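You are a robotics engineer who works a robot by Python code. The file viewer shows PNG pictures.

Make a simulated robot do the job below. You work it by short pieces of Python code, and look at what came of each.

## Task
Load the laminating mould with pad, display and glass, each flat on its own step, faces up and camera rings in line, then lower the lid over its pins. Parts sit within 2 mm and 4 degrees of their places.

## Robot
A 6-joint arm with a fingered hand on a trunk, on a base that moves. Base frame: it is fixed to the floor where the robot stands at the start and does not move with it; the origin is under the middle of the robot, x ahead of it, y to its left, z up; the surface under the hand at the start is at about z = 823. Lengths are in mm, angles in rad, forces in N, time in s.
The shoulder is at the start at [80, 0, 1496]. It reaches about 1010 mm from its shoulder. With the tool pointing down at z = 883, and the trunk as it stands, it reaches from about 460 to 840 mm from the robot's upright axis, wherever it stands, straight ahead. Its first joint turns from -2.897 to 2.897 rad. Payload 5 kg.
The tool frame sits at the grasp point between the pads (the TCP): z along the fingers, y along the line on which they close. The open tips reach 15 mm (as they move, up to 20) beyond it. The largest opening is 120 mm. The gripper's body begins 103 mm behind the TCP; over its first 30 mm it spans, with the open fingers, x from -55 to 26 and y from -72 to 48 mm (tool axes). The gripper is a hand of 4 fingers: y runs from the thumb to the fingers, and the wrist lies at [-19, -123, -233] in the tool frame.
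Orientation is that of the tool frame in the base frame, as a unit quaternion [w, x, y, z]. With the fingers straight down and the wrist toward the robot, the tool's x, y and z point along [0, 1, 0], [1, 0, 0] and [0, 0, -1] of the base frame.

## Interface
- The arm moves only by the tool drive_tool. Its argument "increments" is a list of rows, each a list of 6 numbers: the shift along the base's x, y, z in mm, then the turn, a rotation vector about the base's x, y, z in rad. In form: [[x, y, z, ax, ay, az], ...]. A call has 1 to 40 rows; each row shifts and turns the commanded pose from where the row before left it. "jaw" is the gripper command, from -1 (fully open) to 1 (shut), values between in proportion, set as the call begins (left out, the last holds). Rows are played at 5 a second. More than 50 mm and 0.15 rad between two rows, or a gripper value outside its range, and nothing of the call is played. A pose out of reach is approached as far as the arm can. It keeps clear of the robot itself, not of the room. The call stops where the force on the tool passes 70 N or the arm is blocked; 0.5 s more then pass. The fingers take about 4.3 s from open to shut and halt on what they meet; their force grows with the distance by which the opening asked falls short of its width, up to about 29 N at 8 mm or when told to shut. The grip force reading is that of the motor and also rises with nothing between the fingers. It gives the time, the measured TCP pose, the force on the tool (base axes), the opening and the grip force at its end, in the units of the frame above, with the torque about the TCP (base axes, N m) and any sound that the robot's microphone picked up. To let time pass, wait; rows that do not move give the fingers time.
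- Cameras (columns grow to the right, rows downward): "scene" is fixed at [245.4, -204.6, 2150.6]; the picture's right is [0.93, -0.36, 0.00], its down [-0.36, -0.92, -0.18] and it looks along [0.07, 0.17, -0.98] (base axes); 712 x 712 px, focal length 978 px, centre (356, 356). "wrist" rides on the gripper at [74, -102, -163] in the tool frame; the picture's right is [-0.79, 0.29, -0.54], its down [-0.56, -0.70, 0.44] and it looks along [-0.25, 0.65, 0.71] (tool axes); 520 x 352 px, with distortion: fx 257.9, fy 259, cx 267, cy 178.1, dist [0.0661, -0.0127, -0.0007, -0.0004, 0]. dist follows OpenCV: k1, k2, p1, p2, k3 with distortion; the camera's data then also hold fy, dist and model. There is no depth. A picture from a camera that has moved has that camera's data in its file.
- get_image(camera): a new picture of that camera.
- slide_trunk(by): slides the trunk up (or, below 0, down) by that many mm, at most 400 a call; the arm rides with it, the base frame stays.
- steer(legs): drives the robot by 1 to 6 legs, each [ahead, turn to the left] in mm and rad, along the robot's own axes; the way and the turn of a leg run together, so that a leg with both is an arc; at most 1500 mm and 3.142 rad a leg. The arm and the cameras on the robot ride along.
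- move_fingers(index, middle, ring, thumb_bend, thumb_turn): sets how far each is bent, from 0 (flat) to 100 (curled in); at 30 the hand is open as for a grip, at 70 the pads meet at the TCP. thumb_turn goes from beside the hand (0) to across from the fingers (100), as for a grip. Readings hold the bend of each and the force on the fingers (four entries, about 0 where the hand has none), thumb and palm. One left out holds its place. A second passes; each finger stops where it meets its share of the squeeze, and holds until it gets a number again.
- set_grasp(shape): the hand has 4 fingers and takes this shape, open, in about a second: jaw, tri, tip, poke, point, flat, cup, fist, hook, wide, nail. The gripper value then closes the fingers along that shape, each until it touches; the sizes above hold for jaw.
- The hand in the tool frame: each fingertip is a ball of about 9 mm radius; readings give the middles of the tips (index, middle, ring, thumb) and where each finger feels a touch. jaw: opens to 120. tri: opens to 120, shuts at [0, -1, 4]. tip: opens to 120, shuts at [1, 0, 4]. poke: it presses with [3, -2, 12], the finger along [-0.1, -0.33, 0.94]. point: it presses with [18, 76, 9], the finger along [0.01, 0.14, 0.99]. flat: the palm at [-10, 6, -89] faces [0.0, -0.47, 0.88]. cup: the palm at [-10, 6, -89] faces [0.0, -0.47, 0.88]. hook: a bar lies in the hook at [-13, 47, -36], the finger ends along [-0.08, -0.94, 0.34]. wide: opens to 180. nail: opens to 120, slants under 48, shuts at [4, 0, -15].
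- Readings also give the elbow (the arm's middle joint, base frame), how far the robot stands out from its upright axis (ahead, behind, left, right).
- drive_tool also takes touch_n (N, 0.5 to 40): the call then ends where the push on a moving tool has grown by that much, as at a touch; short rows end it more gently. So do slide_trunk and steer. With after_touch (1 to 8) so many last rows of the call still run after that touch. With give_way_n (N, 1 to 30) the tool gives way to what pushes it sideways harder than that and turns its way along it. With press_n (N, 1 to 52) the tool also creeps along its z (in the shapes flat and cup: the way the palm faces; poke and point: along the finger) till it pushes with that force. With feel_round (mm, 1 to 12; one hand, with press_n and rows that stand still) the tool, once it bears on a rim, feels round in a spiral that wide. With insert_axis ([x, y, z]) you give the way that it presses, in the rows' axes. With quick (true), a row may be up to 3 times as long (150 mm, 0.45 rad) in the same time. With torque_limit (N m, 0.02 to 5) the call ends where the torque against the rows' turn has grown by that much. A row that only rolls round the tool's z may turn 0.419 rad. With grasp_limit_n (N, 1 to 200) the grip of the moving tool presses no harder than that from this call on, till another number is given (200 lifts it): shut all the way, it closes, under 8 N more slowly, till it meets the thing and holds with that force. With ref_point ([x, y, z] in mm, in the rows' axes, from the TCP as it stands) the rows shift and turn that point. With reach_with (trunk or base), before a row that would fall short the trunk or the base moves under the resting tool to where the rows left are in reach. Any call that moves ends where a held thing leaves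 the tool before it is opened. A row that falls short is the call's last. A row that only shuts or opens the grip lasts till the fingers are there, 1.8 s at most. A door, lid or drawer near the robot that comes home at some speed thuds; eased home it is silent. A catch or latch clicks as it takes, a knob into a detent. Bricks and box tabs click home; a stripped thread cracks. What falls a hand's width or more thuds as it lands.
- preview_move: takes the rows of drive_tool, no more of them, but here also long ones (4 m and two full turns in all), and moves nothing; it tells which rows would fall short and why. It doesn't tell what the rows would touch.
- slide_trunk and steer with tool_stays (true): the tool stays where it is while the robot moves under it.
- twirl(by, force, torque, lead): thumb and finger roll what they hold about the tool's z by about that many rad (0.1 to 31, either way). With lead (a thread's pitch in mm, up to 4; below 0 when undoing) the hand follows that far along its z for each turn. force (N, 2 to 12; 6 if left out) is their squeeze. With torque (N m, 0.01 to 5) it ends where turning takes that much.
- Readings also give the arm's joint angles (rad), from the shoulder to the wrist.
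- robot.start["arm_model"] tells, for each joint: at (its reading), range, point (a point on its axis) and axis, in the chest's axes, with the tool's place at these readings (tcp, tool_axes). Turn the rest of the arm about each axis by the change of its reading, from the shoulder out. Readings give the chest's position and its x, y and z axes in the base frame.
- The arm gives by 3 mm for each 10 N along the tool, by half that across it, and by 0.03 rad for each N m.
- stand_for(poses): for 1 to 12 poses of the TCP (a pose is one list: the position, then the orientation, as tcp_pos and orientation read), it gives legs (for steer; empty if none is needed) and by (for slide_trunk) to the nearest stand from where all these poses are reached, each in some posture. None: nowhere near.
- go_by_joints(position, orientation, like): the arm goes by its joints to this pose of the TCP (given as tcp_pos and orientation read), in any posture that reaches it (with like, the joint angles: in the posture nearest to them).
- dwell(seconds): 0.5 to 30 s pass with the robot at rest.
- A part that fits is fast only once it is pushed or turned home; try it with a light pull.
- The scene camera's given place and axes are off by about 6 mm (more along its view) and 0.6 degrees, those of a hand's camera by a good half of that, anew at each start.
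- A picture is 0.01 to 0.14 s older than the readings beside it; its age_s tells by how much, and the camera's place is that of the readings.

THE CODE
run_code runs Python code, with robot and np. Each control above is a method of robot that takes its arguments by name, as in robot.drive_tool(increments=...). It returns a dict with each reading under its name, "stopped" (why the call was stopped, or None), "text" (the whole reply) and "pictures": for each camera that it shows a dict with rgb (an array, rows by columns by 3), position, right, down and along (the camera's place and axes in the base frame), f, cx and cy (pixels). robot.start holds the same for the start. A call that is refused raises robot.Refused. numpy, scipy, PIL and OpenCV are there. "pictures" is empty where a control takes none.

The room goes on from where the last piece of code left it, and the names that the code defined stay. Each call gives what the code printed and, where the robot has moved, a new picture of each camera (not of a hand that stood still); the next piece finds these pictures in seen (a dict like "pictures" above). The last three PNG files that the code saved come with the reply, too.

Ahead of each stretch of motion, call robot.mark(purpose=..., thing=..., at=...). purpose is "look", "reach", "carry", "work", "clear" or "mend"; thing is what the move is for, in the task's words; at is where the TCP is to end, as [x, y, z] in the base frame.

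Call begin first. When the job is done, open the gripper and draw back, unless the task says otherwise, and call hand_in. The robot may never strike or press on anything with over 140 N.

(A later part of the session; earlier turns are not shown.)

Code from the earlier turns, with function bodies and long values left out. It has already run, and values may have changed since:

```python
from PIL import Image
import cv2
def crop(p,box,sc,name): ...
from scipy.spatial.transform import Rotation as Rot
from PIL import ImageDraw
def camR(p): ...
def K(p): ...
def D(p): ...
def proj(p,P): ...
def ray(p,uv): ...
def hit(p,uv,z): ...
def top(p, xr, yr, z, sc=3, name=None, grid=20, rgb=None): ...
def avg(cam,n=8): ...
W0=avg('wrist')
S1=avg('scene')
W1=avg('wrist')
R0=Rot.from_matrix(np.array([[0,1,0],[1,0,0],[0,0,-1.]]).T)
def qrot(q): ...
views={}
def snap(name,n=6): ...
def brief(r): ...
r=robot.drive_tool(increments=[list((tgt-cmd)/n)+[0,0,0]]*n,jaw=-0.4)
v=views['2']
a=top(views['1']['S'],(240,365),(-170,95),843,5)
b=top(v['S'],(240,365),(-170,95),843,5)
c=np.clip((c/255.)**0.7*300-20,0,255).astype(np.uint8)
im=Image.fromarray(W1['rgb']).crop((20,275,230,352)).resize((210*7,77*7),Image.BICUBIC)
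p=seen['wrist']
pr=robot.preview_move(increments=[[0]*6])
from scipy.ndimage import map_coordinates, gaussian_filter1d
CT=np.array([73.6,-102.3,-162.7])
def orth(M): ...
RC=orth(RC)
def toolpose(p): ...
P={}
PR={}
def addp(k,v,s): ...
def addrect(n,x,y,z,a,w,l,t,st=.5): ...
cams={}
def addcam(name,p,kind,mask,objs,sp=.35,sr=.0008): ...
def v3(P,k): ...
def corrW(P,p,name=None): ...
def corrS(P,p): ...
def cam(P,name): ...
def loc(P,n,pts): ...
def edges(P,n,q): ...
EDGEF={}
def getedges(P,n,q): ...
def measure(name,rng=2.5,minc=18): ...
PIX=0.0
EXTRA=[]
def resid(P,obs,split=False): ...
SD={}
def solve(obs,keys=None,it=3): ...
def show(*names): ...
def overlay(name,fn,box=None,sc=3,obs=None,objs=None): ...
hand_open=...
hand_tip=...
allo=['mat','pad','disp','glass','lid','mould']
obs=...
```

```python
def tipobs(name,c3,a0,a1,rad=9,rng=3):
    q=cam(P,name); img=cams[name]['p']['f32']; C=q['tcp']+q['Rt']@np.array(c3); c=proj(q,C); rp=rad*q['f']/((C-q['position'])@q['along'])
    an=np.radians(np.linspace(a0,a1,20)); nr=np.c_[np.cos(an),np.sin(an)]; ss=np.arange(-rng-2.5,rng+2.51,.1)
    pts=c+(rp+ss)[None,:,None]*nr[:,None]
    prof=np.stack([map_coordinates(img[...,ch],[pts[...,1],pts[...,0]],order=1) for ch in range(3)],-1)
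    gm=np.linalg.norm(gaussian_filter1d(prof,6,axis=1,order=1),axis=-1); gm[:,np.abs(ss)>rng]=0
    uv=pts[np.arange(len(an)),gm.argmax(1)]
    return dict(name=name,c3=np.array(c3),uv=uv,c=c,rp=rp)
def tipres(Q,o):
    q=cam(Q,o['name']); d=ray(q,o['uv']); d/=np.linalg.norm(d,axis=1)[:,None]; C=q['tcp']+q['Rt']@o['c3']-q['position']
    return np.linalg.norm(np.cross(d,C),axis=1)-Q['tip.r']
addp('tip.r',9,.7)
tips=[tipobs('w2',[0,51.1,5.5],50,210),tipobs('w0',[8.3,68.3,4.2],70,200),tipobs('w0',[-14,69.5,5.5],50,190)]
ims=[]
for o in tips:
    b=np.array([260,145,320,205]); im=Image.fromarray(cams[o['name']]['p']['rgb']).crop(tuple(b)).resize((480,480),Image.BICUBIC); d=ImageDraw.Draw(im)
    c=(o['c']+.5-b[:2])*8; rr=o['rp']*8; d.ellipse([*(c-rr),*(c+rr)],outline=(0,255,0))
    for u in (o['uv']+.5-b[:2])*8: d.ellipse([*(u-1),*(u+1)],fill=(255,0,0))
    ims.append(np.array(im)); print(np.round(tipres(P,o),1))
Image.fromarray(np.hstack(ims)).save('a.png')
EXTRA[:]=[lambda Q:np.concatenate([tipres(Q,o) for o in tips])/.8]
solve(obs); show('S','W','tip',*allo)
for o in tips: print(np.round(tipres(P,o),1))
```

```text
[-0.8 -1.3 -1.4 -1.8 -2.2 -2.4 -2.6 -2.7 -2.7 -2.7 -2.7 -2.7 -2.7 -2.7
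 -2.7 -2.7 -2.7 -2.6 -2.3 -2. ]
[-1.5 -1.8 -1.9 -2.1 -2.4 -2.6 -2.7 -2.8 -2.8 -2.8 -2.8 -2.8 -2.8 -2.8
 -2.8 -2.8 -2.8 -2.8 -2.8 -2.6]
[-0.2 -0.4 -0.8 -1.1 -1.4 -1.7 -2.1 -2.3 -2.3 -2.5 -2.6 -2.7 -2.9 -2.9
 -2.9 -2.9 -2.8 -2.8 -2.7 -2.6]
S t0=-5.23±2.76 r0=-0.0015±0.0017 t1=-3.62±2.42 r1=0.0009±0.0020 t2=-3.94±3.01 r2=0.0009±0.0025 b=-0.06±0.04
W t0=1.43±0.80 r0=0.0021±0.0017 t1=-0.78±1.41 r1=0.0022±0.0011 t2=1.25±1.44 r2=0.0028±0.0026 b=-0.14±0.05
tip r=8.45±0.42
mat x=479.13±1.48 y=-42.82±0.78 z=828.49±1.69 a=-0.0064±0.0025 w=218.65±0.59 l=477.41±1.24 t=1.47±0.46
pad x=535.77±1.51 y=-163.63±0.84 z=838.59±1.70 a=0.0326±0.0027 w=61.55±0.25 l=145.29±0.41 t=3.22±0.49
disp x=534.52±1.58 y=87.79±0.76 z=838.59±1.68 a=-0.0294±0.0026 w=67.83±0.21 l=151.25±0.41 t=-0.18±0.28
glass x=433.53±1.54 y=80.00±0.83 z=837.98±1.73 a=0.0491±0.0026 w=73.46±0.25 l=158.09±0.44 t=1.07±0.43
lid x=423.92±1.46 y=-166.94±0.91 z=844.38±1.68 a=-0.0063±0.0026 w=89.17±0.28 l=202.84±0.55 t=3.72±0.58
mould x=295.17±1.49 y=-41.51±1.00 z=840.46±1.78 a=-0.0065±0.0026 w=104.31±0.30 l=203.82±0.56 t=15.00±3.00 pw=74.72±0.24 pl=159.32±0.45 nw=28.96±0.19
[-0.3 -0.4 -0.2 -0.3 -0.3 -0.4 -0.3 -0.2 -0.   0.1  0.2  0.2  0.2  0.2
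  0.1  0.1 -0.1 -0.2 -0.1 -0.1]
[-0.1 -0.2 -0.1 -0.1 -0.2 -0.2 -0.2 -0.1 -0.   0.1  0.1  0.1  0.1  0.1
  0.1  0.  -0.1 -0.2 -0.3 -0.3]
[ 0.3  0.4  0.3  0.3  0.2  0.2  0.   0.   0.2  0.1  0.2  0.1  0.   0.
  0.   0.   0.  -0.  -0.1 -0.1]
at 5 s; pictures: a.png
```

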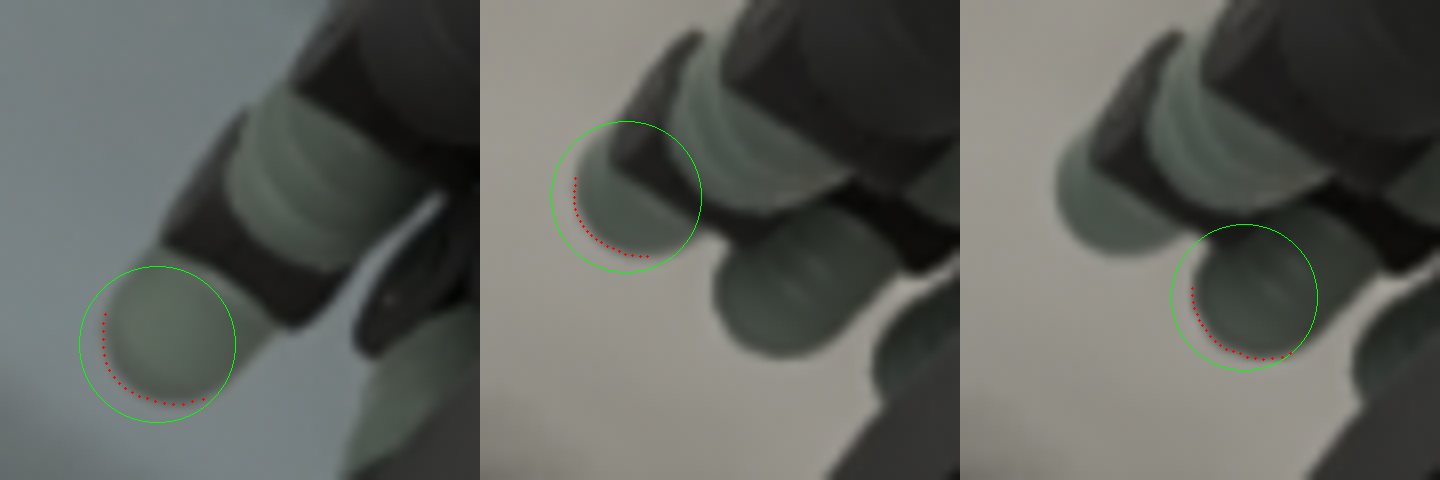

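```python
for _ in range(2):
    tips=[tipobs('w2',[0,51.1,5.5],50,210,8.5),tipobs('w0',[8.3,68.3,4.2],70,200,8.5),tipobs('w0',[-14,69.5,5.5],50,190,8.5)]
    solve(obs,it=2)
show('S','W','tip',*allo)
for o in tips: print(np.round(tipres(P,o),1))
q=cam(P,'w2'); im=Image.fromarray(q['rgb']).crop((200,150,330,340)).resize((780,1140),Image.BICUBIC); d=ImageDraw.Draw(im)
for c3 in ([0,51.1,5.5],[0.3,-51.7,4.4]):
    C=q['tcp']+q['Rt']@c3; w=C-q['position']; w/=np.linalg.norm(w); u=np.cross(w,[0,0,1]); u/=np.linalg.norm(u); vv=np.cross(w,u); an=np.linspace(0,6.3,50)
    uv=proj(q,C+8.5*(np.cos(an)[:,None]*u+np.sin(an)[:,None]*vv)); d.line([tuple(x) for x in (uv+.5-[200,150])*6],fill=(0,255,0))
im.save('a.png'); print(q['tcp'])
```

```text
S t0=-5.58±2.75 r0=-0.0015±0.0017 t1=-3.46±2.42 r1=0.0009±0.0020 t2=-3.82±2.99 r2=0.0012±0.0025 b=-0.06±0.04
W t0=1.67±0.79 r0=0.0021±0.0017 t1=-1.26±1.39 r1=0.0022±0.0011 t2=1.13±1.40 r2=0.0025±0.0026 b=-0.14±0.05
tip r=8.57±0.31
mat x=478.64±1.46 y=-42.56±0.77 z=828.61±1.66 a=-0.0061±0.0025 w=218.65±0.59 l=477.41±1.24 t=1.46±0.46
pad x=535.31±1.48 y=-163.36±0.83 z=838.71±1.67 a=0.0329±0.0027 w=61.55±0.25 l=145.29±0.41 t=3.22±0.49
disp x=534.00±1.56 y=88.06±0.75 z=838.70±1.65 a=-0.0291±0.0026 w=67.83±0.21 l=151.25±0.41 t=-0.19±0.28
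glass x=433.01±1.52 y=80.25±0.81 z=838.09±1.69 a=0.0494±0.0026 w=73.46±0.25 l=158.09±0.44 t=1.07±0.43
lid x=423.46±1.43 y=-166.69±0.90 z=844.49±1.65 a=-0.0061±0.0026 w=89.17±0.28 l=202.84±0.55 t=3.72±0.58
mould x=294.68±1.47 y=-41.30±0.99 z=840.58±1.75 a=-0.0062±0.0026 w=104.31±0.30 l=203.82±0.56 t=15.00±3.00 pw=74.72±0.24 pl=159.32±0.45 nw=28.96±0.19
[-0.4 -0.5 -0.4 -0.3 -0.2 -0.2 -0.3 -0.2 -0.1 -0.1 -0.2 -0.1 -0.  -0.2
 -0.1 -0.1  0.   0.1  0.   0.2]
[-0.  -0.  -0.1 -0.1 -0.1 -0.  -0.  -0.  -0.  -0.  -0.  -0.  -0.1 -0.
  0.  -0.1 -0.2 -0.2 -0.1 -0.1]
[ 0.4  0.3  0.2  0.3  0.4  0.3  0.3  0.3  0.1  0.3  0.3  0.3  0.3  0.1
 -0.   0.1  0.2  0.1 -0.  -0. ]
[ 487.46380669 -125.5755197   950.41845666]
at 5 s; pictures: a.png
```

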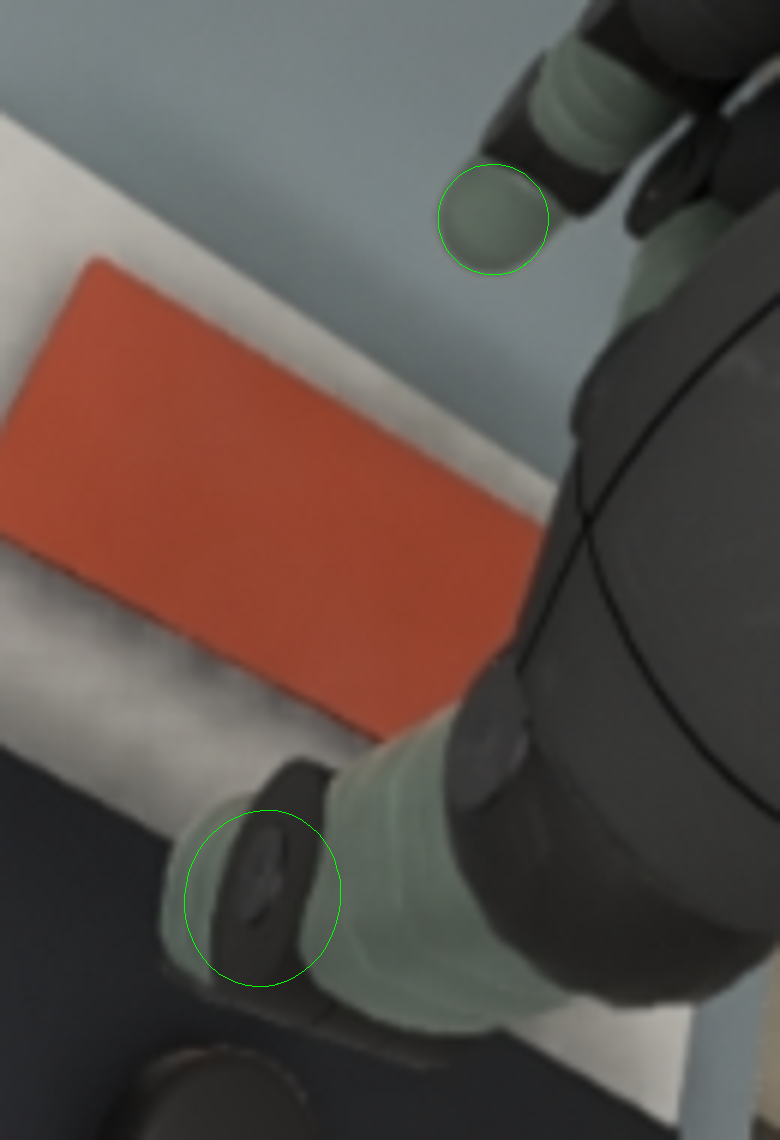

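```python
def now():
    p=robot.get_image(camera='wrist')['pictures']['wrist']; return toolpose(p)
def Ryaw(a,tilt=(0,0)): return (Rot.from_rotvec([tilt[0],tilt[1],0])*Rot.from_rotvec([0,0,a])*R0).as_matrix()
def rows_path(pts,Rt=None,step=30,rot_frac=1.0):
    t,R=now(); pts=[t]+[np.array(p,float) for p in pts]; rows=[]
    steps=step if hasattr(step,'__len__') else [step]*(len(pts)-1)
    for a,b,s in zip(pts[:-1],pts[1:],steps):
        n=max(1,int(np.ceil(np.linalg.norm(b-a)/s))); rows+=[list((b-a)/n)+[0,0,0] for _ in range(n)]
    if Rt is not None:
        rv=Rot.from_matrix(Rt@R.T).as_rotvec(); m=max(1,int(len(rows)*rot_frac))
        for i in range(m): rows[i][3:]=list(rv/m)
    return [[float(x) for x in r] for r in rows]
def go(pts,Rt=None,step=30,**kw):
    r=robot.drive_tool(increments=rows_path(pts,Rt,step),**kw); brief(r); where(); return r
def where():
    t,R=now(); print('now',np.round(t,2),'rot',np.round(Rot.from_matrix(R@R0.as_matrix().T).as_rotvec(),4))
r=go([[528,-157.5,890],[535.3,-163.4,862]],Ryaw(.033),[25,12],jaw=-0.23)
v=snap('3'); addcam('w3',v['W'],'W',hand_tip,allo[:5])
overlay('w3','a.png',(0,20,340,352),4)
```

```text
{'stopped': None, 'time': 6.6, 'tcp_pos': [537.7, -162.4, 862.0], 'orientation': [0.001, 0.697, 0.717, 0.001], 'wrist_force': [-0.8, 0.7, -0.8], 'ft_torque': [-0.04, 0.02, 0.0], 'width': 73.6, 'gripper_force': 0.0, 'finger forces': [0.1, 0.0, 0.0, 0.0, 0.0, 0.0], 'fingertips': [[-0.3, 47.3, 4.2], [-12.3, -3.5, -56.4], [-32.7, -7.6, -64.7], [0.1, -46.8, 3.5]]}
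  > joints allow a turn about the tool's z of: [1.571, -0.698]
now [ 537.26 -163.58  861.67] rot [ 0.0003 -0.0009  0.0306]
at 7 s; pictures: scene, wrist, a.png
```

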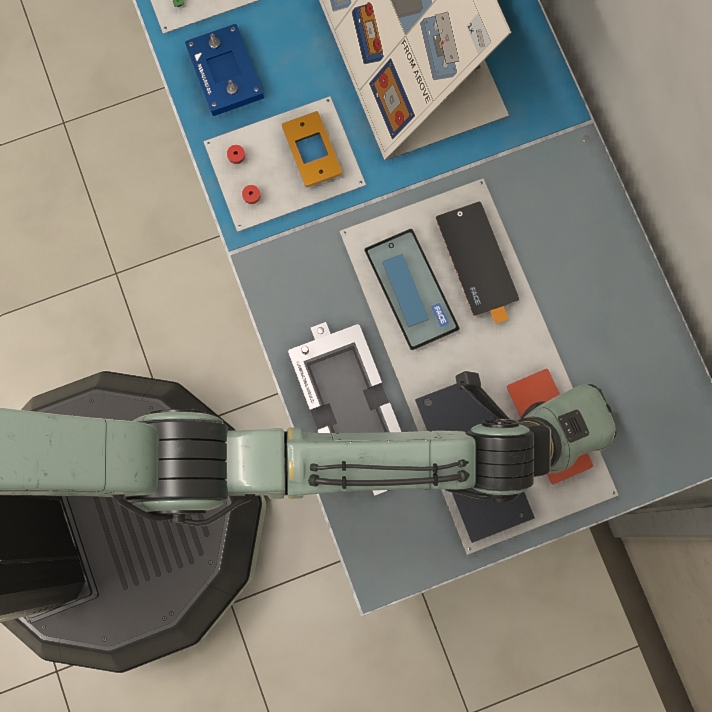

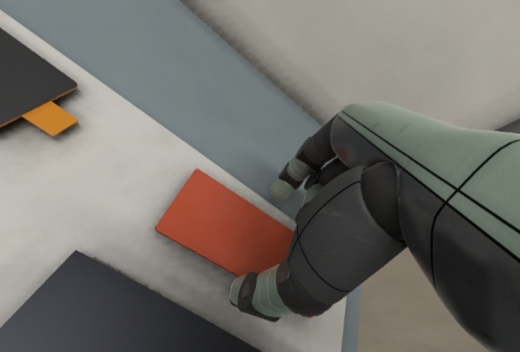

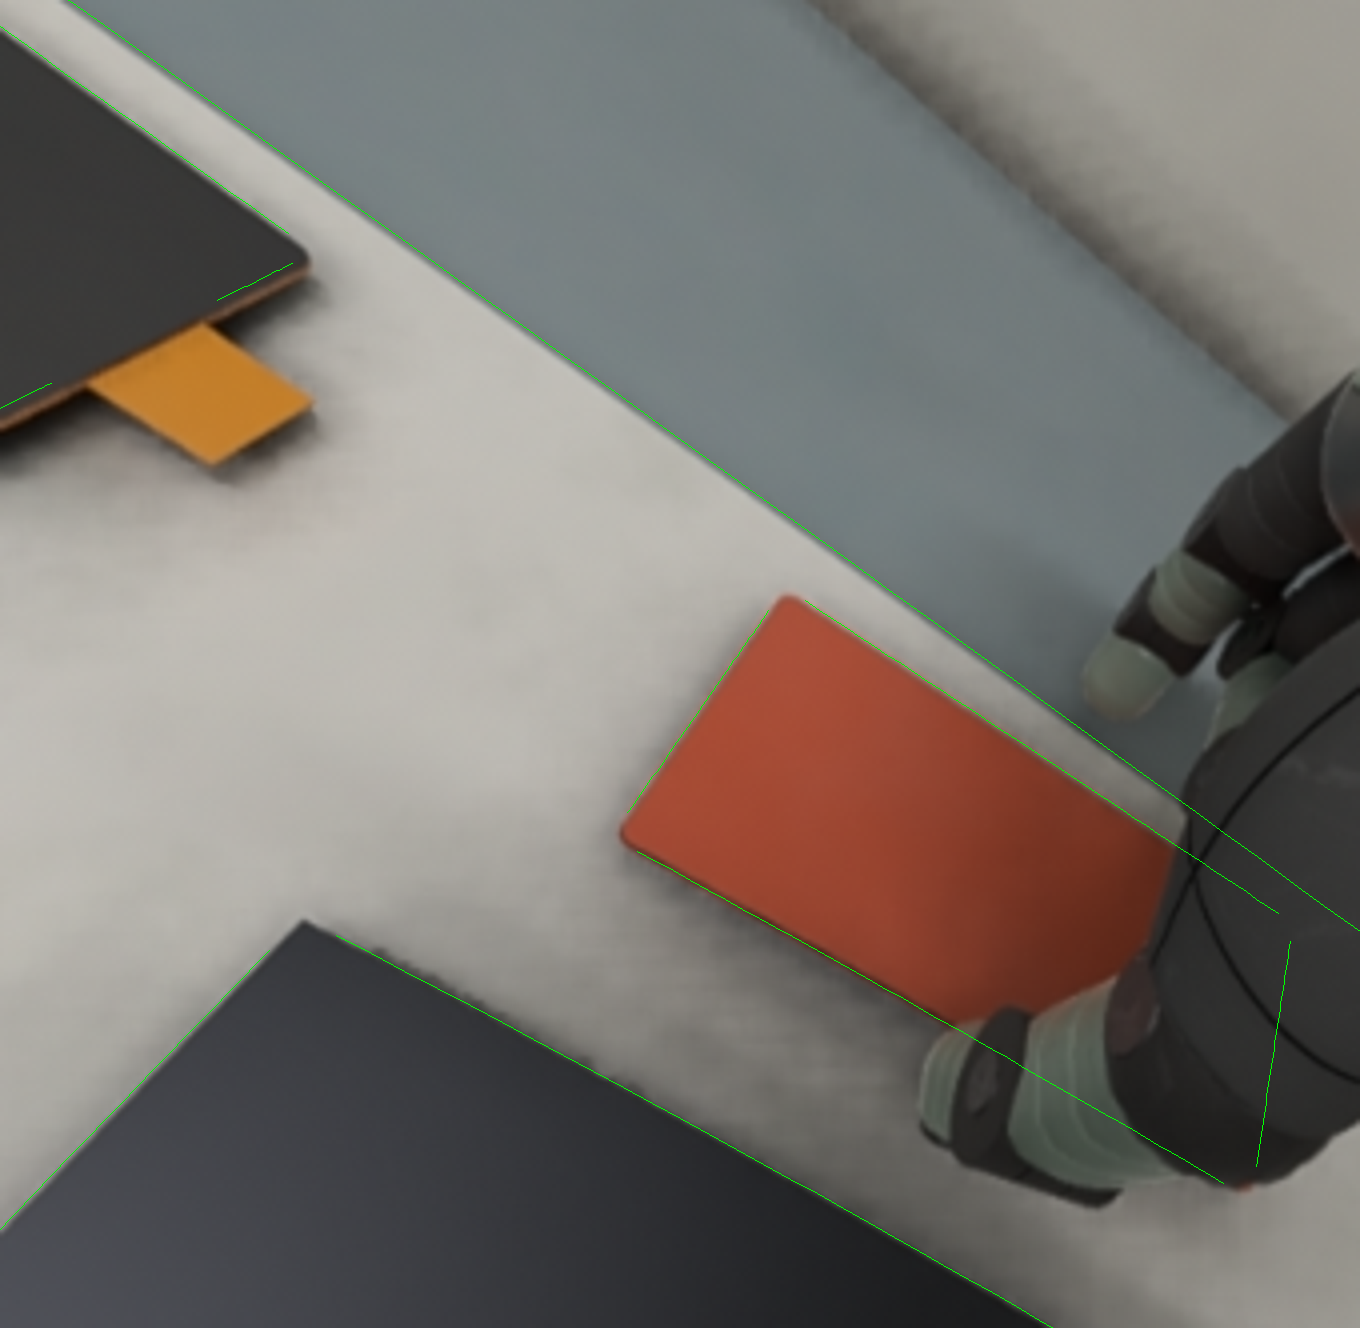

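```python
addcam('s3',v['S'],'S',[[(220,422),(470,425),(478,410),(450,380),(465,366),(485,375),(515,412),(545,395),(590,378),(625,400),(622,445),(560,478),(530,500),(220,505)]],allo)
cams['w3']['skip']={('disp','y-a'),('disp','y-b')}
tips.append(tipobs('w3',[-.3,47.3,4.2],50,210,8.5)); print(np.round(tipres(P,tips[-1]),1))
for rng in (3,2):
    obs=sum([measure(n,rng) for n in cams],[]); solve(obs,it=2)
show('S','W','tip','w2','w3',*allo)
def rep():
  for o,rr in zip(obs,resid(P,obs)):
    if abs(np.median(rr))>.22 or rr.std()>.35: print(o['cam'],o['obj'],o['k'],len(rr),round(np.median(rr),2),round(rr.std(),2))
rep()
crop(v['W'],(140,160,300,300),8,'a.png')
```

```text
[-0.1  0.2  0.4  0.8  1.2 -1.8 -1.7  2.1  2.1  2.   1.8  1.9  2.7  2.6
 -0.6 -0.4  2.1  2.   1.6  1.5]
S t0=-5.89±2.46 r0=-0.0026±0.0014 t1=-4.45±2.13 r1=-0.0010±0.0017 t2=-3.61±2.46 r2=0.0028±0.0023 b=-0.27±0.02
W t0=-0.12±0.73 r0=0.0020±0.0014 t1=1.05±1.26 r1=0.0026±0.0009 t2=3.47±1.30 r2=0.0004±0.0024 b=-0.40±0.03
tip r=8.59±0.26
w2 t0=0.41±0.23 r0=-0.0004±0.0006 t1=-0.07±0.23 r1=0.0003±0.0007 t2=-0.54±0.23 r2=-0.0007±0.0005
w3 t0=-0.18±0.26 r0=0.0007±0.0006 t1=-0.11±0.24 r1=-0.0009±0.0007 t2=0.44±0.27 r2=0.0004±0.0006
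mat x=481.52±1.32 y=-44.05±0.67 z=824.09±1.40 a=-0.0043±0.0023 w=220.12±0.43 l=479.73±0.91 t=1.42±0.46
pad x=538.38±1.32 y=-165.24±0.67 z=834.80±1.40 a=0.0349±0.0024 w=61.31±0.20 l=145.20±0.30 t=2.36±0.36
disp x=536.68±1.41 y=87.01±0.67 z=834.66±1.40 a=-0.0271±0.0024 w=67.59±0.16 l=151.28±0.30 t=-0.35±0.26
glass x=435.38±1.39 y=79.01±0.74 z=833.99±1.45 a=0.0515±0.0024 w=73.15±0.19 l=158.05±0.33 t=1.00±0.42
lid x=426.07±1.30 y=-168.69±0.76 z=840.94±1.40 a=-0.0042±0.0024 w=88.91±0.20 l=202.94±0.40 t=2.97±0.54
mould x=296.75±1.34 y=-43.23±0.90 z=837.21±1.49 a=-0.0044±0.0024 w=105.19±0.22 l=204.92±0.42 t=15.00±3.00 pw=74.35±0.17 pl=159.22±0.33 nw=28.44±0.13
w1 mat x+1 108 -0.3 0.07
w1 disp x+1 55 0.28 0.08
w2 pad x-1 42 0.08 0.35
w2 disp y-b 8 0.25 0.16
w3 pad x-1 48 -0.18 0.43
at 7 s; pictures: a.png
```

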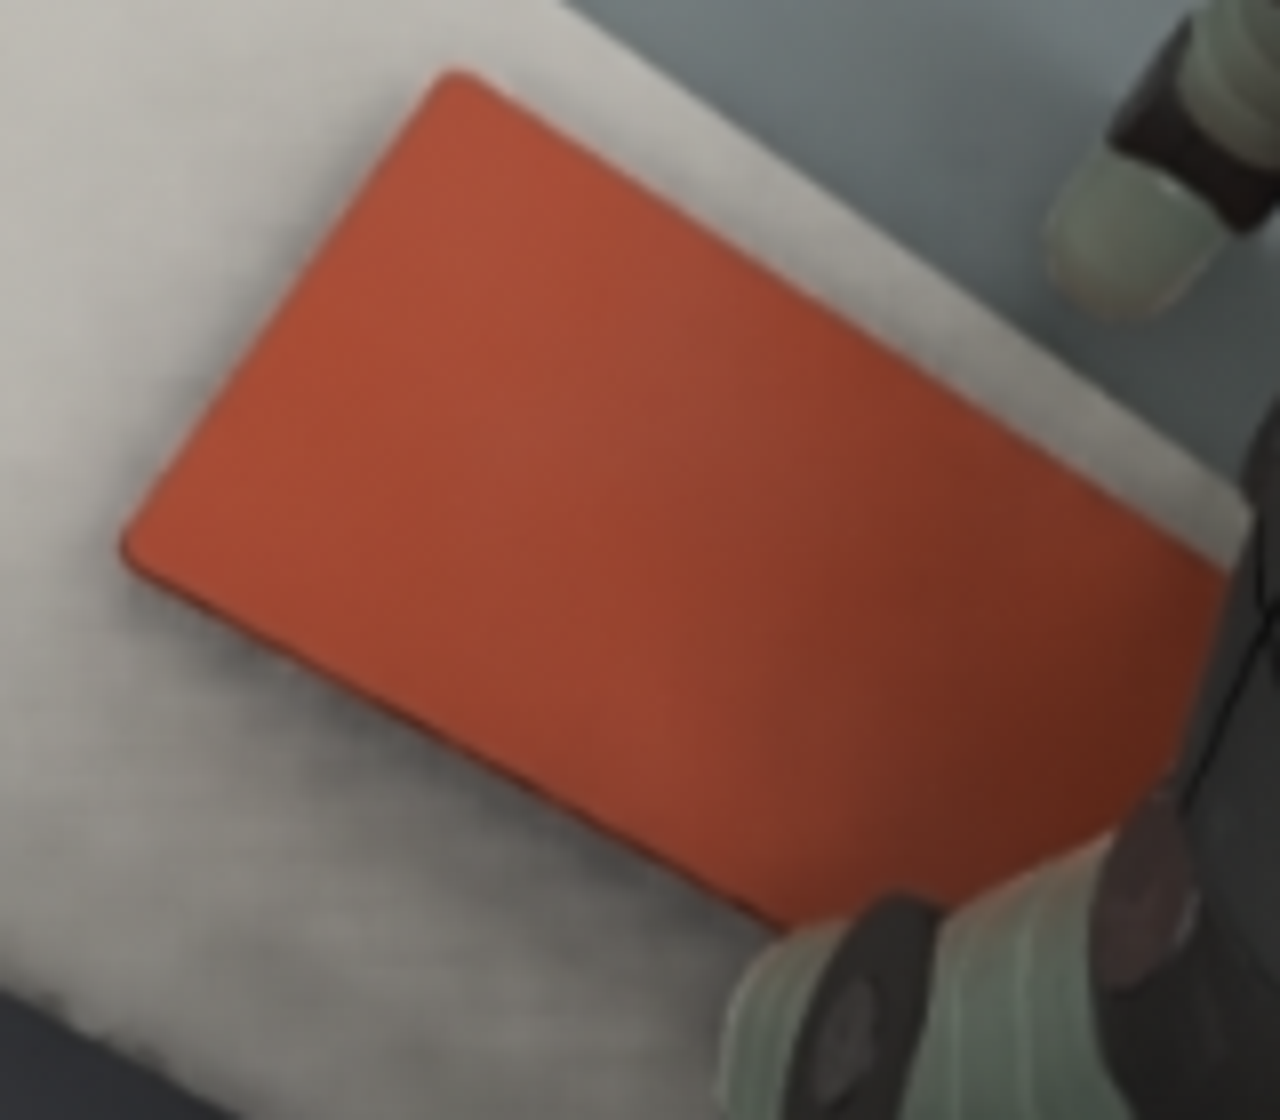

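```python
bad=tips.pop(); solve(obs); show('S','W','tip','w2','w3',*allo); rep()
def drawtips(q,ft,fn,box=(200,150,330,340),sc=6):
    im=Image.fromarray(q['rgb']).crop(box); im=im.resize((im.width*sc,im.height*sc),Image.BICUBIC); d=ImageDraw.Draw(im)
    for c3,rad in ((ft[0],8.7),(ft[3],10.8)):
        C=q['tcp']+q['Rt']@c3; w=C-q['position']; w/=np.linalg.norm(w); u=np.cross(w,[0,0,1]); u/=np.linalg.norm(u); vv=np.cross(w,u); an=np.linspace(0,6.3,50)
        uv=proj(q,C+rad*(np.cos(an)[:,None]*u+np.sin(an)[:,None]*vv)); d.line([tuple(x) for x in (uv+.5-box[:2])*sc],fill=(0,255,0))
    im.save(fn)
drawtips(cam(P,'w3'),r['fingertips'],'a.png')
```

```text
S t0=-8.22±2.51 r0=-0.0026±0.0014 t1=-2.97±2.15 r1=-0.0009±0.0017 t2=-1.40±2.50 r2=0.0020±0.0024 b=-0.27±0.02
W t0=1.34±0.77 r0=0.0017±0.0014 t1=-1.31±1.37 r1=0.0025±0.0009 t2=1.28±1.37 r2=0.0012±0.0024 b=-0.40±0.03
tip r=8.55±0.30
w2 t0=0.39±0.23 r0=-0.0004±0.0006 t1=-0.07±0.23 r1=0.0004±0.0007 t2=-0.56±0.23 r2=-0.0006±0.0005
w3 t0=-0.16±0.26 r0=0.0008±0.0006 t1=-0.08±0.24 r1=-0.0009±0.0007 t2=0.44±0.27 r2=0.0004±0.0006
mat x=479.22±1.42 y=-42.71±0.71 z=826.34±1.46 a=-0.0050±0.0023 w=220.12±0.43 l=479.72±0.91 t=1.43±0.46
pad x=535.99±1.42 y=-163.93±0.71 z=837.05±1.47 a=0.0342±0.0025 w=61.29±0.19 l=145.19±0.30 t=2.37±0.36
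disp x=534.48±1.51 y=88.31±0.71 z=836.90±1.46 a=-0.0278±0.0024 w=67.58±0.16 l=151.27±0.30 t=-0.33±0.26
glass x=433.18±1.49 y=80.39±0.78 z=836.19±1.51 a=0.0508±0.0024 w=73.14±0.19 l=158.04±0.33 t=1.01±0.42
lid x=423.68±1.40 y=-167.30±0.79 z=843.17±1.46 a=-0.0049±0.0024 w=88.89±0.20 l=202.93±0.40 t=3.00±0.54
mould x=294.46±1.44 y=-41.75±0.94 z=839.39±1.55 a=-0.0051±0.0024 w=105.19±0.22 l=204.93±0.42 t=15.00±3.00 pw=74.35±0.17 pl=159.21±0.32 nw=28.43±0.13
w1 mat x+1 108 -0.3 0.07
w1 disp x+1 55 0.28 0.08
w2 pad x-1 42 0.08 0.35
w2 disp y-b 8 0.25 0.16
w3 pad x-1 48 -0.16 0.42
at 7 s; pictures: a.png
```

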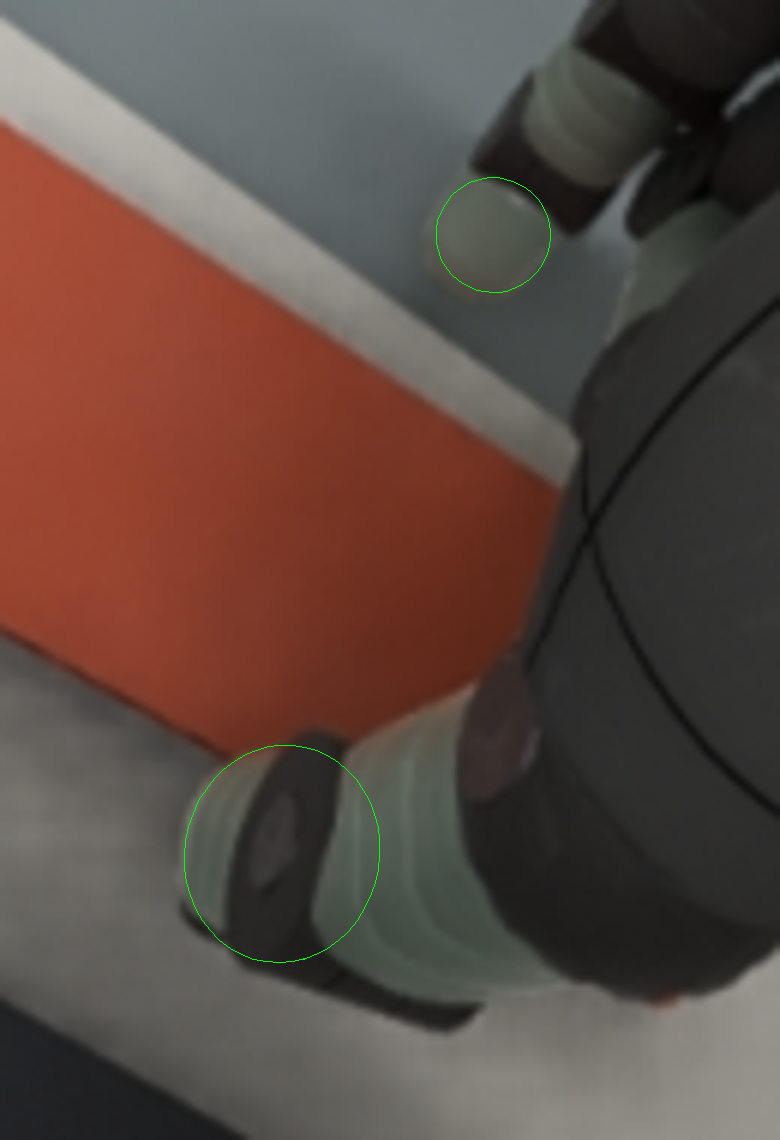

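```python
robot.mark(purpose="reach",thing="pad",at=[536,-164,841])
r=go([[536,-164.1,846],[536,-164.1,836]],Ryaw(.034),[5,1.25],touch_n=2.5)
v=snap('4'); addcam('w4',v['W'],'W',hand_tip,allo[:5]); cams['w4']['skip']={('disp','y-a'),('disp','y-b')}
overlay('w4','a.png',(0,20,340,352),4)
```

```text
{'stopped': "stopped in row 12: the force on the tool changed by as much as was asked; the commanded pose now lies on the row's line, as far along as the tool got", 'time': 9.4, 'tcp_pos': [536.2, -162.9, 841.6], 'orientation': [0.001, 0.697, 0.717, 0.001], 'wrist_force': [0.1, -0.9, 0.8], 'ft_torque': [0.01, 0.02, 0.0], 'width': 73.7, 'gripper_force': 0.2, 'finger forces': [0.0, 0.0, 0.0, 0.0, 0.4, 0.0], 'fingertips': [[-1.1, 46.0, 5.0], [-12.3, -3.5, -56.4], [-32.7, -7.6, -64.7], [0.1, -46.8, 3.5]]}
  > touch: [-, -, -, [5.3, -52.7, 15.4]]
  > joints allow a turn about the tool's z of: [1.396, -0.524]
  > stopped in row 12: the force on the tool changed by as much as was asked; the commanded pose now lies on the row's line, as far along as the tool got
now [ 536.46 -163.68  840.76] rot [-0.0011 -0.0008  0.031 ]
at 9 s; pictures: scene, wrist, a.png
```

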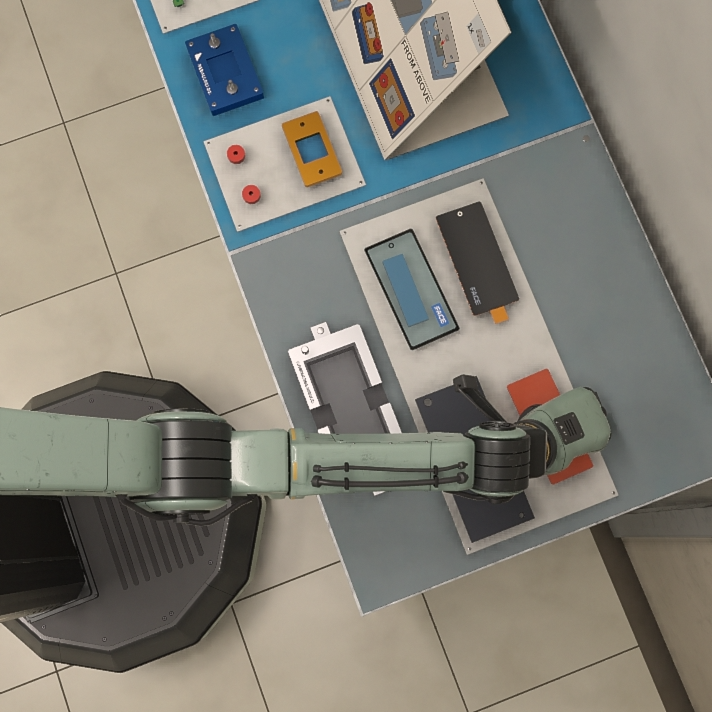

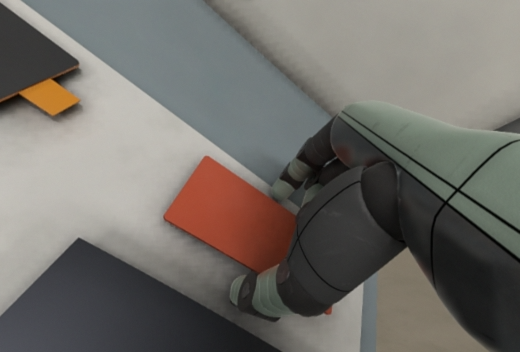

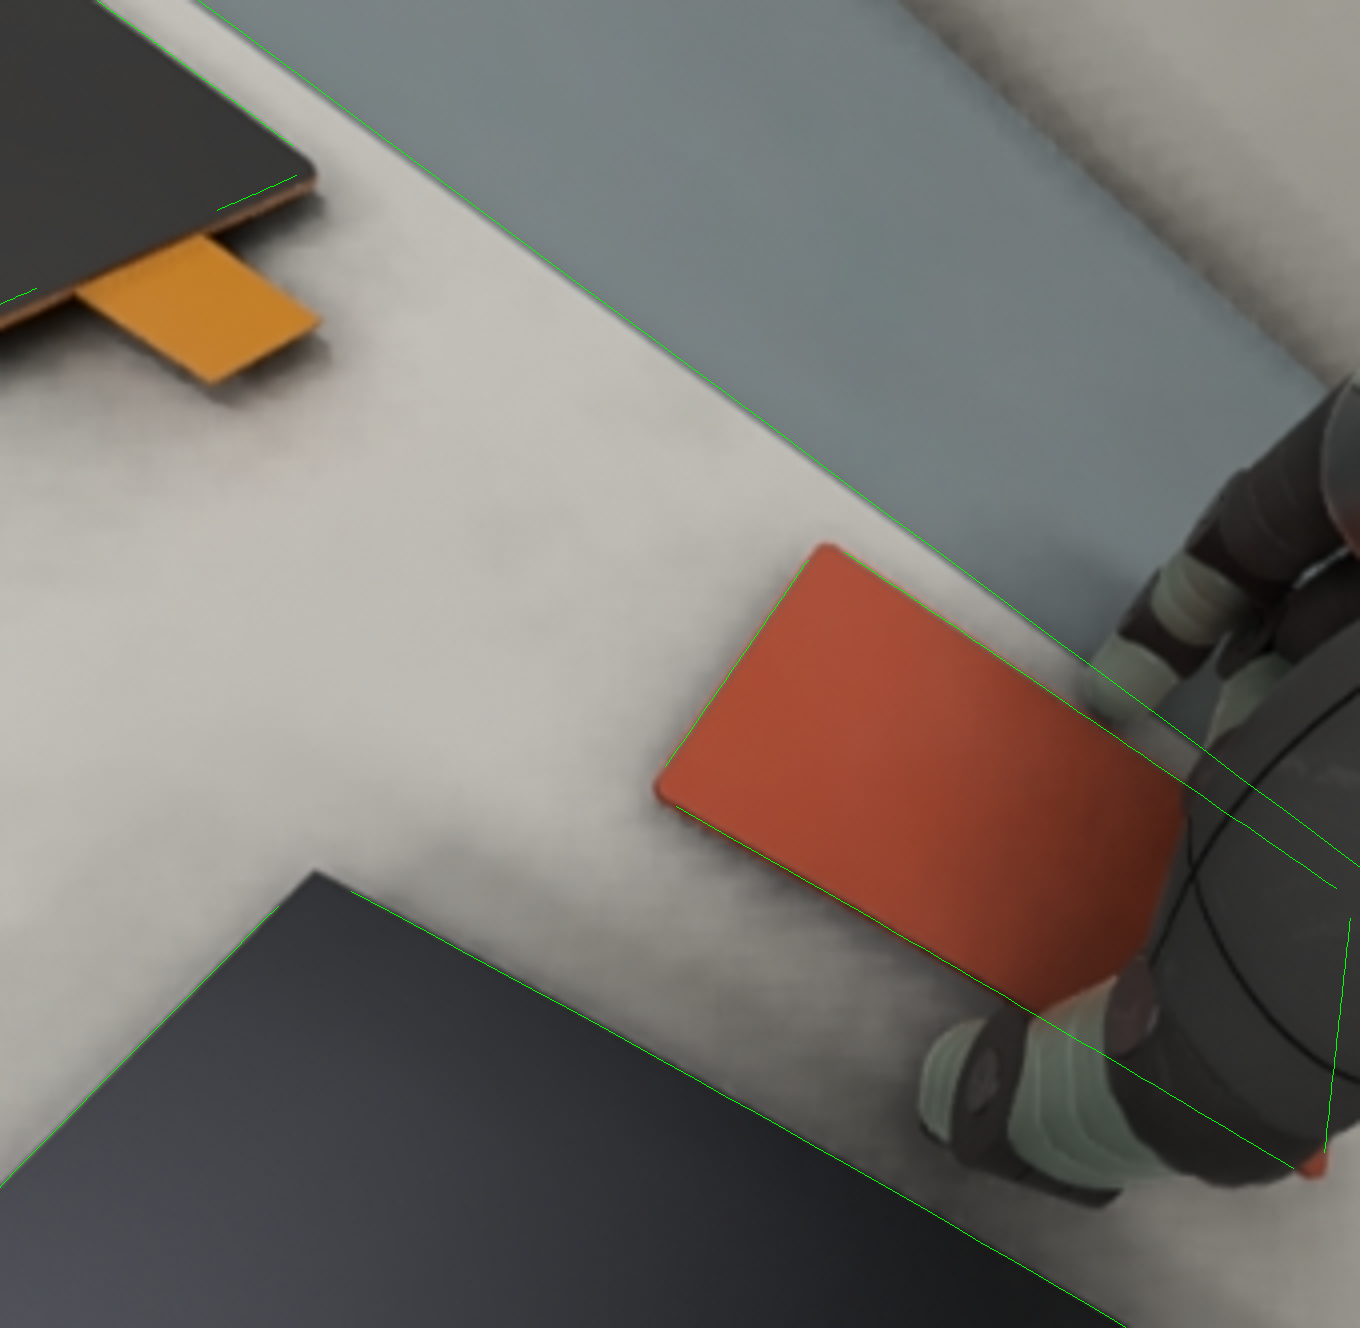

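```python
r=robot.drive_tool(increments=[[0,0,0.3,0,0,0]]+[[0]*6]*5,jaw=1,grasp_limit_n=6); brief(r); where()
v=snap('5'); addcam('w5',v['W'],'W',hand_tip,allo[:5])
overlay('w5','a.png',(120,120,360,352),5)
```

```text
{'stopped': None, 'time': 11.6, 'tcp_pos': [536.4, -162.2, 841.5], 'orientation': [0.001, 0.697, 0.717, 0.0], 'wrist_force': [-0.1, 0.0, 1.0], 'ft_torque': [-0.01, 0.03, 0.01], 'width': 57.9, 'gripper_force': 6.0, 'finger forces': [6.0, 0.0, 0.0, 0.0, 6.0, 0.0], 'fingertips': [[0.0, 36.5, 4.5], [-12.5, -2.8, -68.6], [-32.9, -6.0, -77.6], [-0.3, -40.4, 3.2]]}
  > mean force: [0.03, 0.18, 1.11]
  > touch: [[1.8, 30.9, 6.0], -, -, [1.2, -32.8, 5.3]]
  > joints allow a turn about the tool's z of: [1.396, -0.524]
now [ 534.58 -163.76  840.96] rot [-0.0003 -0.0013  0.0299]
at 12 s; pictures: scene, wrist, a.png
```

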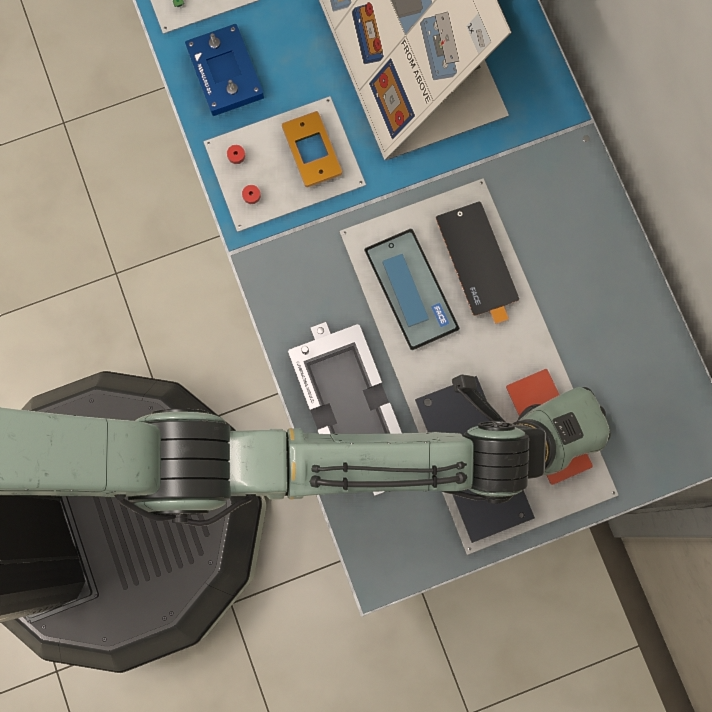

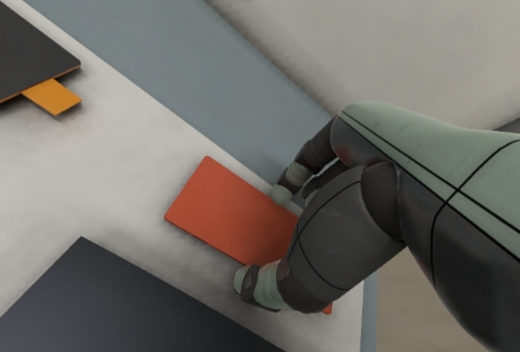

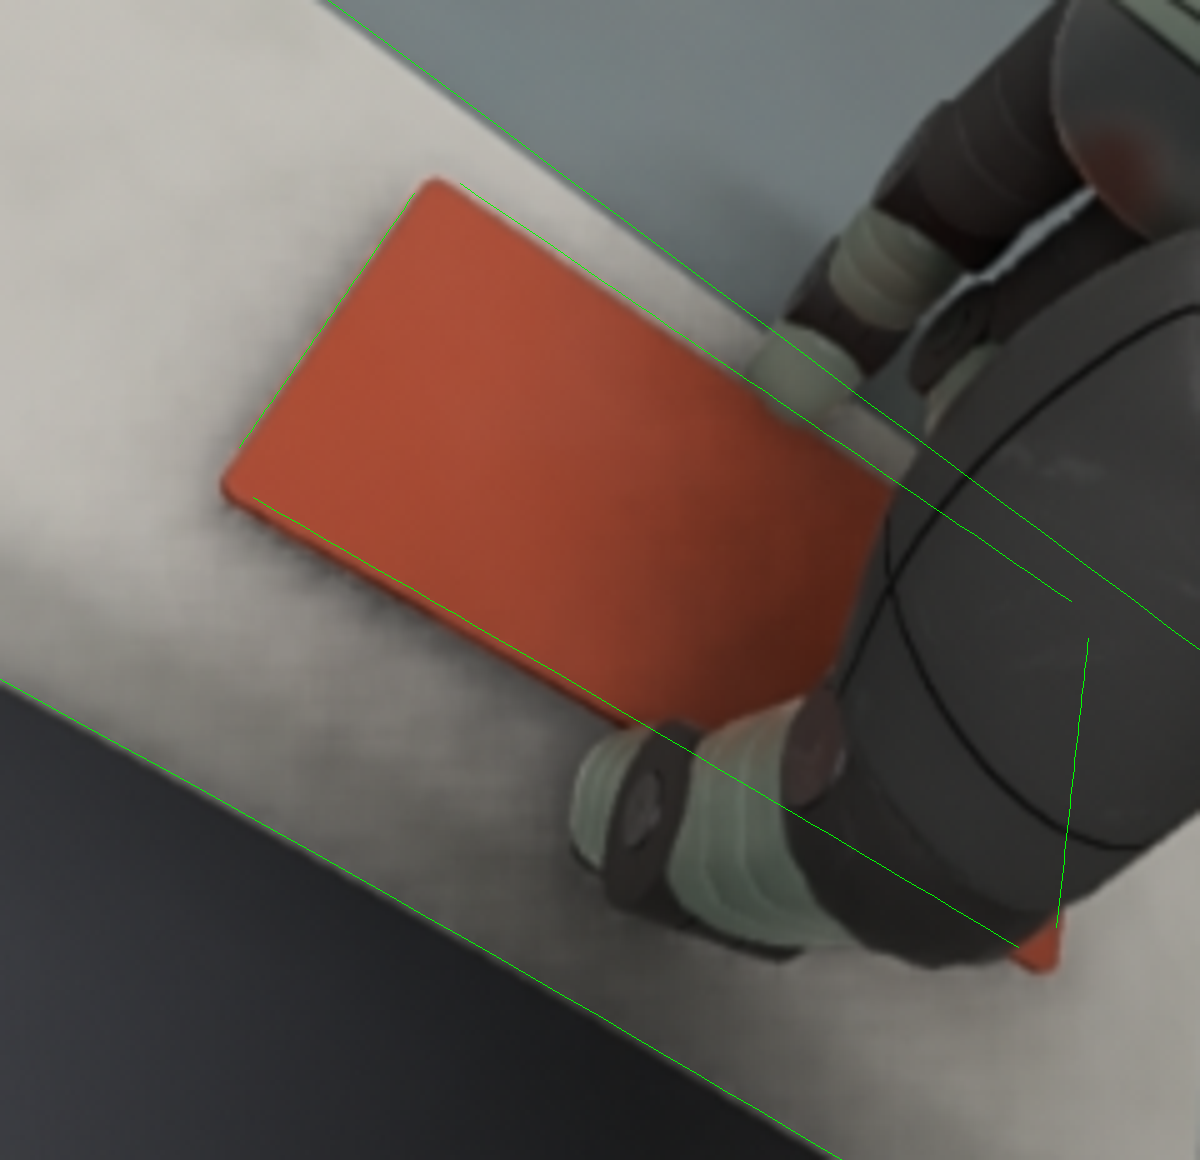

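```python
robot.mark(purpose="carry",thing="pad",at=[295,-42,838])
t,R=now()
r=go([t+[0,0,9],t+[-10,5,48]],None,[3,10])
v=snap('6')
crop(v['W'],(120,120,360,352),5,'a.png')
```

```text
{'stopped': None, 'time': 13.6, 'tcp_pos': [526.1, -157.0, 888.1], 'orientation': [0.002, 0.697, 0.717, 0.001], 'wrist_force': [-0.1, 1.2, 0.2], 'ft_torque': [0.03, 0.0, 0.0], 'width': 57.9, 'gripper_force': 5.7, 'finger forces': [5.6, 0.1, 0.0, 0.0, 5.6, 0.1], 'fingertips': [[0.0, 36.5, 4.5], [-12.5, -2.8, -68.6], [-32.9, -6.0, -77.6], [-0.3, -40.4, 3.2]]}
  > touch: [[0.0, 29.8, 3.9], -, -, [0.0, -32.5, 2.6]]
  > joints allow a turn about the tool's z of: [1.745, -0.873]
now [ 525.24 -157.24  888.15] rot [-0.0018 -0.0021  0.0304]
at 14 s; pictures: scene, wrist, a.png
```

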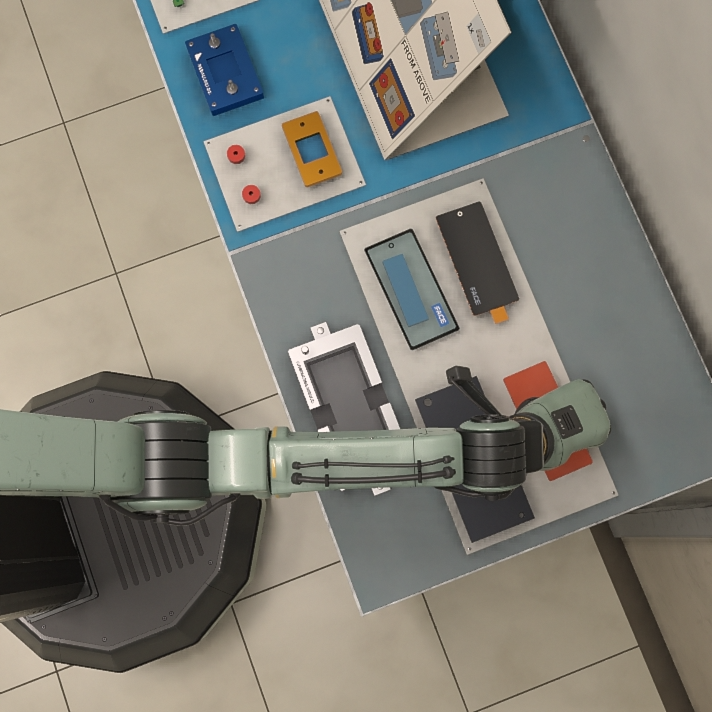

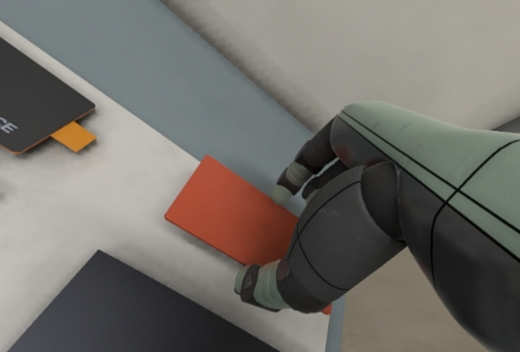

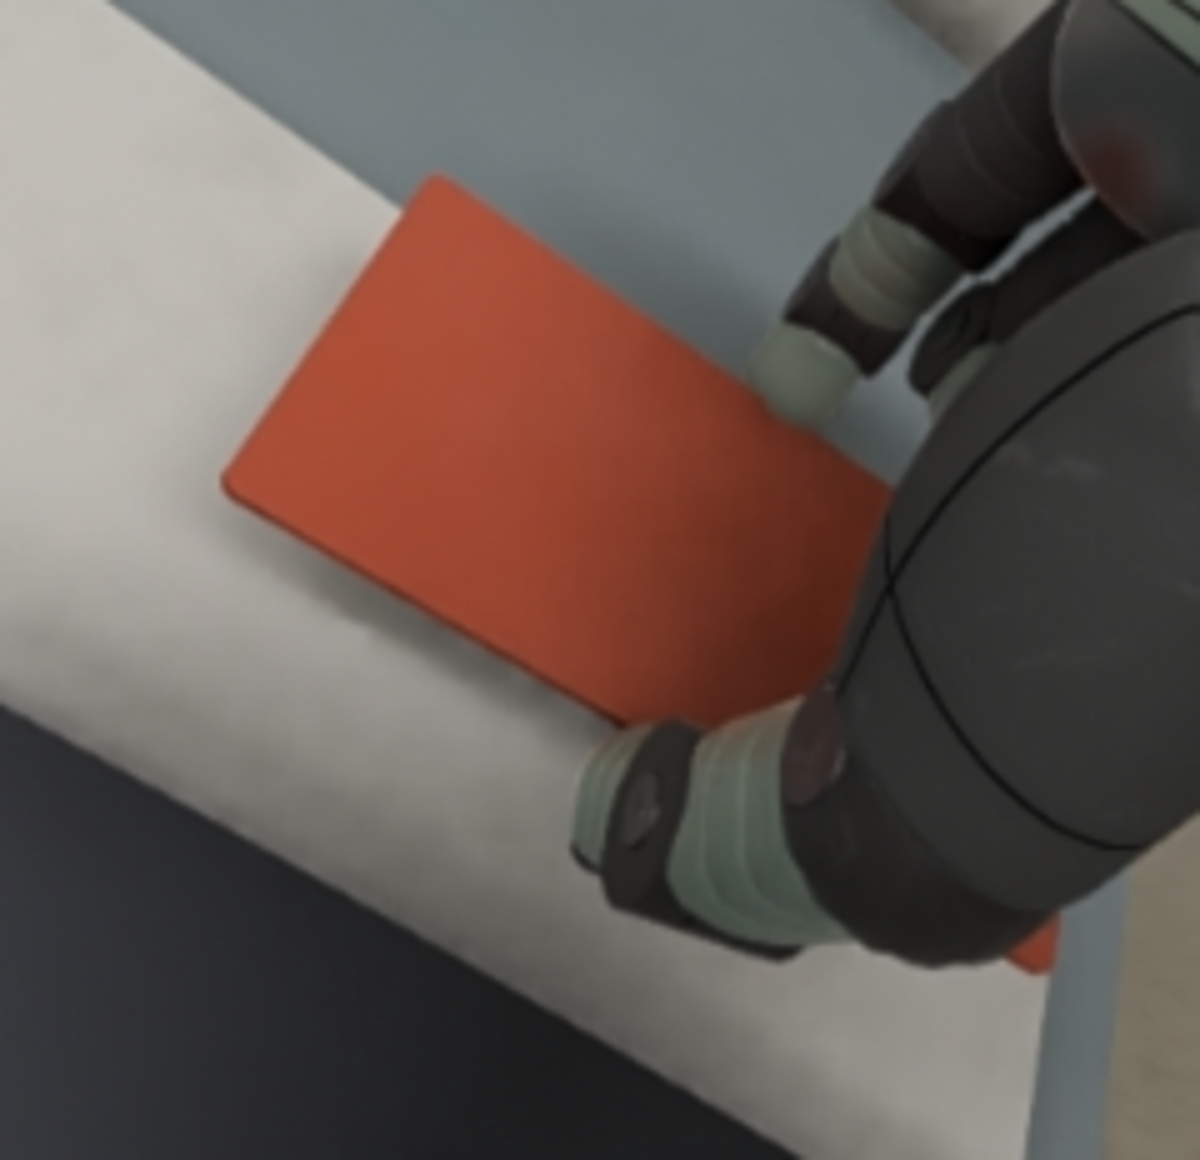

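```python
r=go([[505,-147,893],[320,-54,888],[296,-42,872]],Ryaw(-.008),[12,24,10])
v=snap('7')
crop(v['W'],(80,100,380,352),4.5,'a.png'); crop(v['S'],(270,300,450,510),5,'b.png')
```

```text
{'stopped': None, 'time': 17.0, 'tcp_pos': [296.9, -42.5, 872.7], 'orientation': [0.002, 0.707, 0.707, -0.001], 'wrist_force': [0.3, -0.5, 0.1], 'ft_torque': [-0.03, 0.01, 0.01], 'width': 57.9, 'gripper_force': 6.0, 'finger forces': [5.6, 0.0, 0.0, 0.0, 5.6, 0.1], 'fingertips': [[0.0, 36.5, 4.5], [-12.5, -2.8, -68.6], [-32.9, -6.0, -77.6], [-0.3, -40.4, 3.2]]}
  > touch: [[0.4, 30.8, 3.8], -, -, [0.3, -32.2, 2.8]]
  > joints allow a turn about the tool's z of: [1.92, -1.92]
now [295.9  -43.61 871.19] rot [-0.0037 -0.0002  0.0009]
at 17 s; pictures: scene, wrist, a.png, b.png
```

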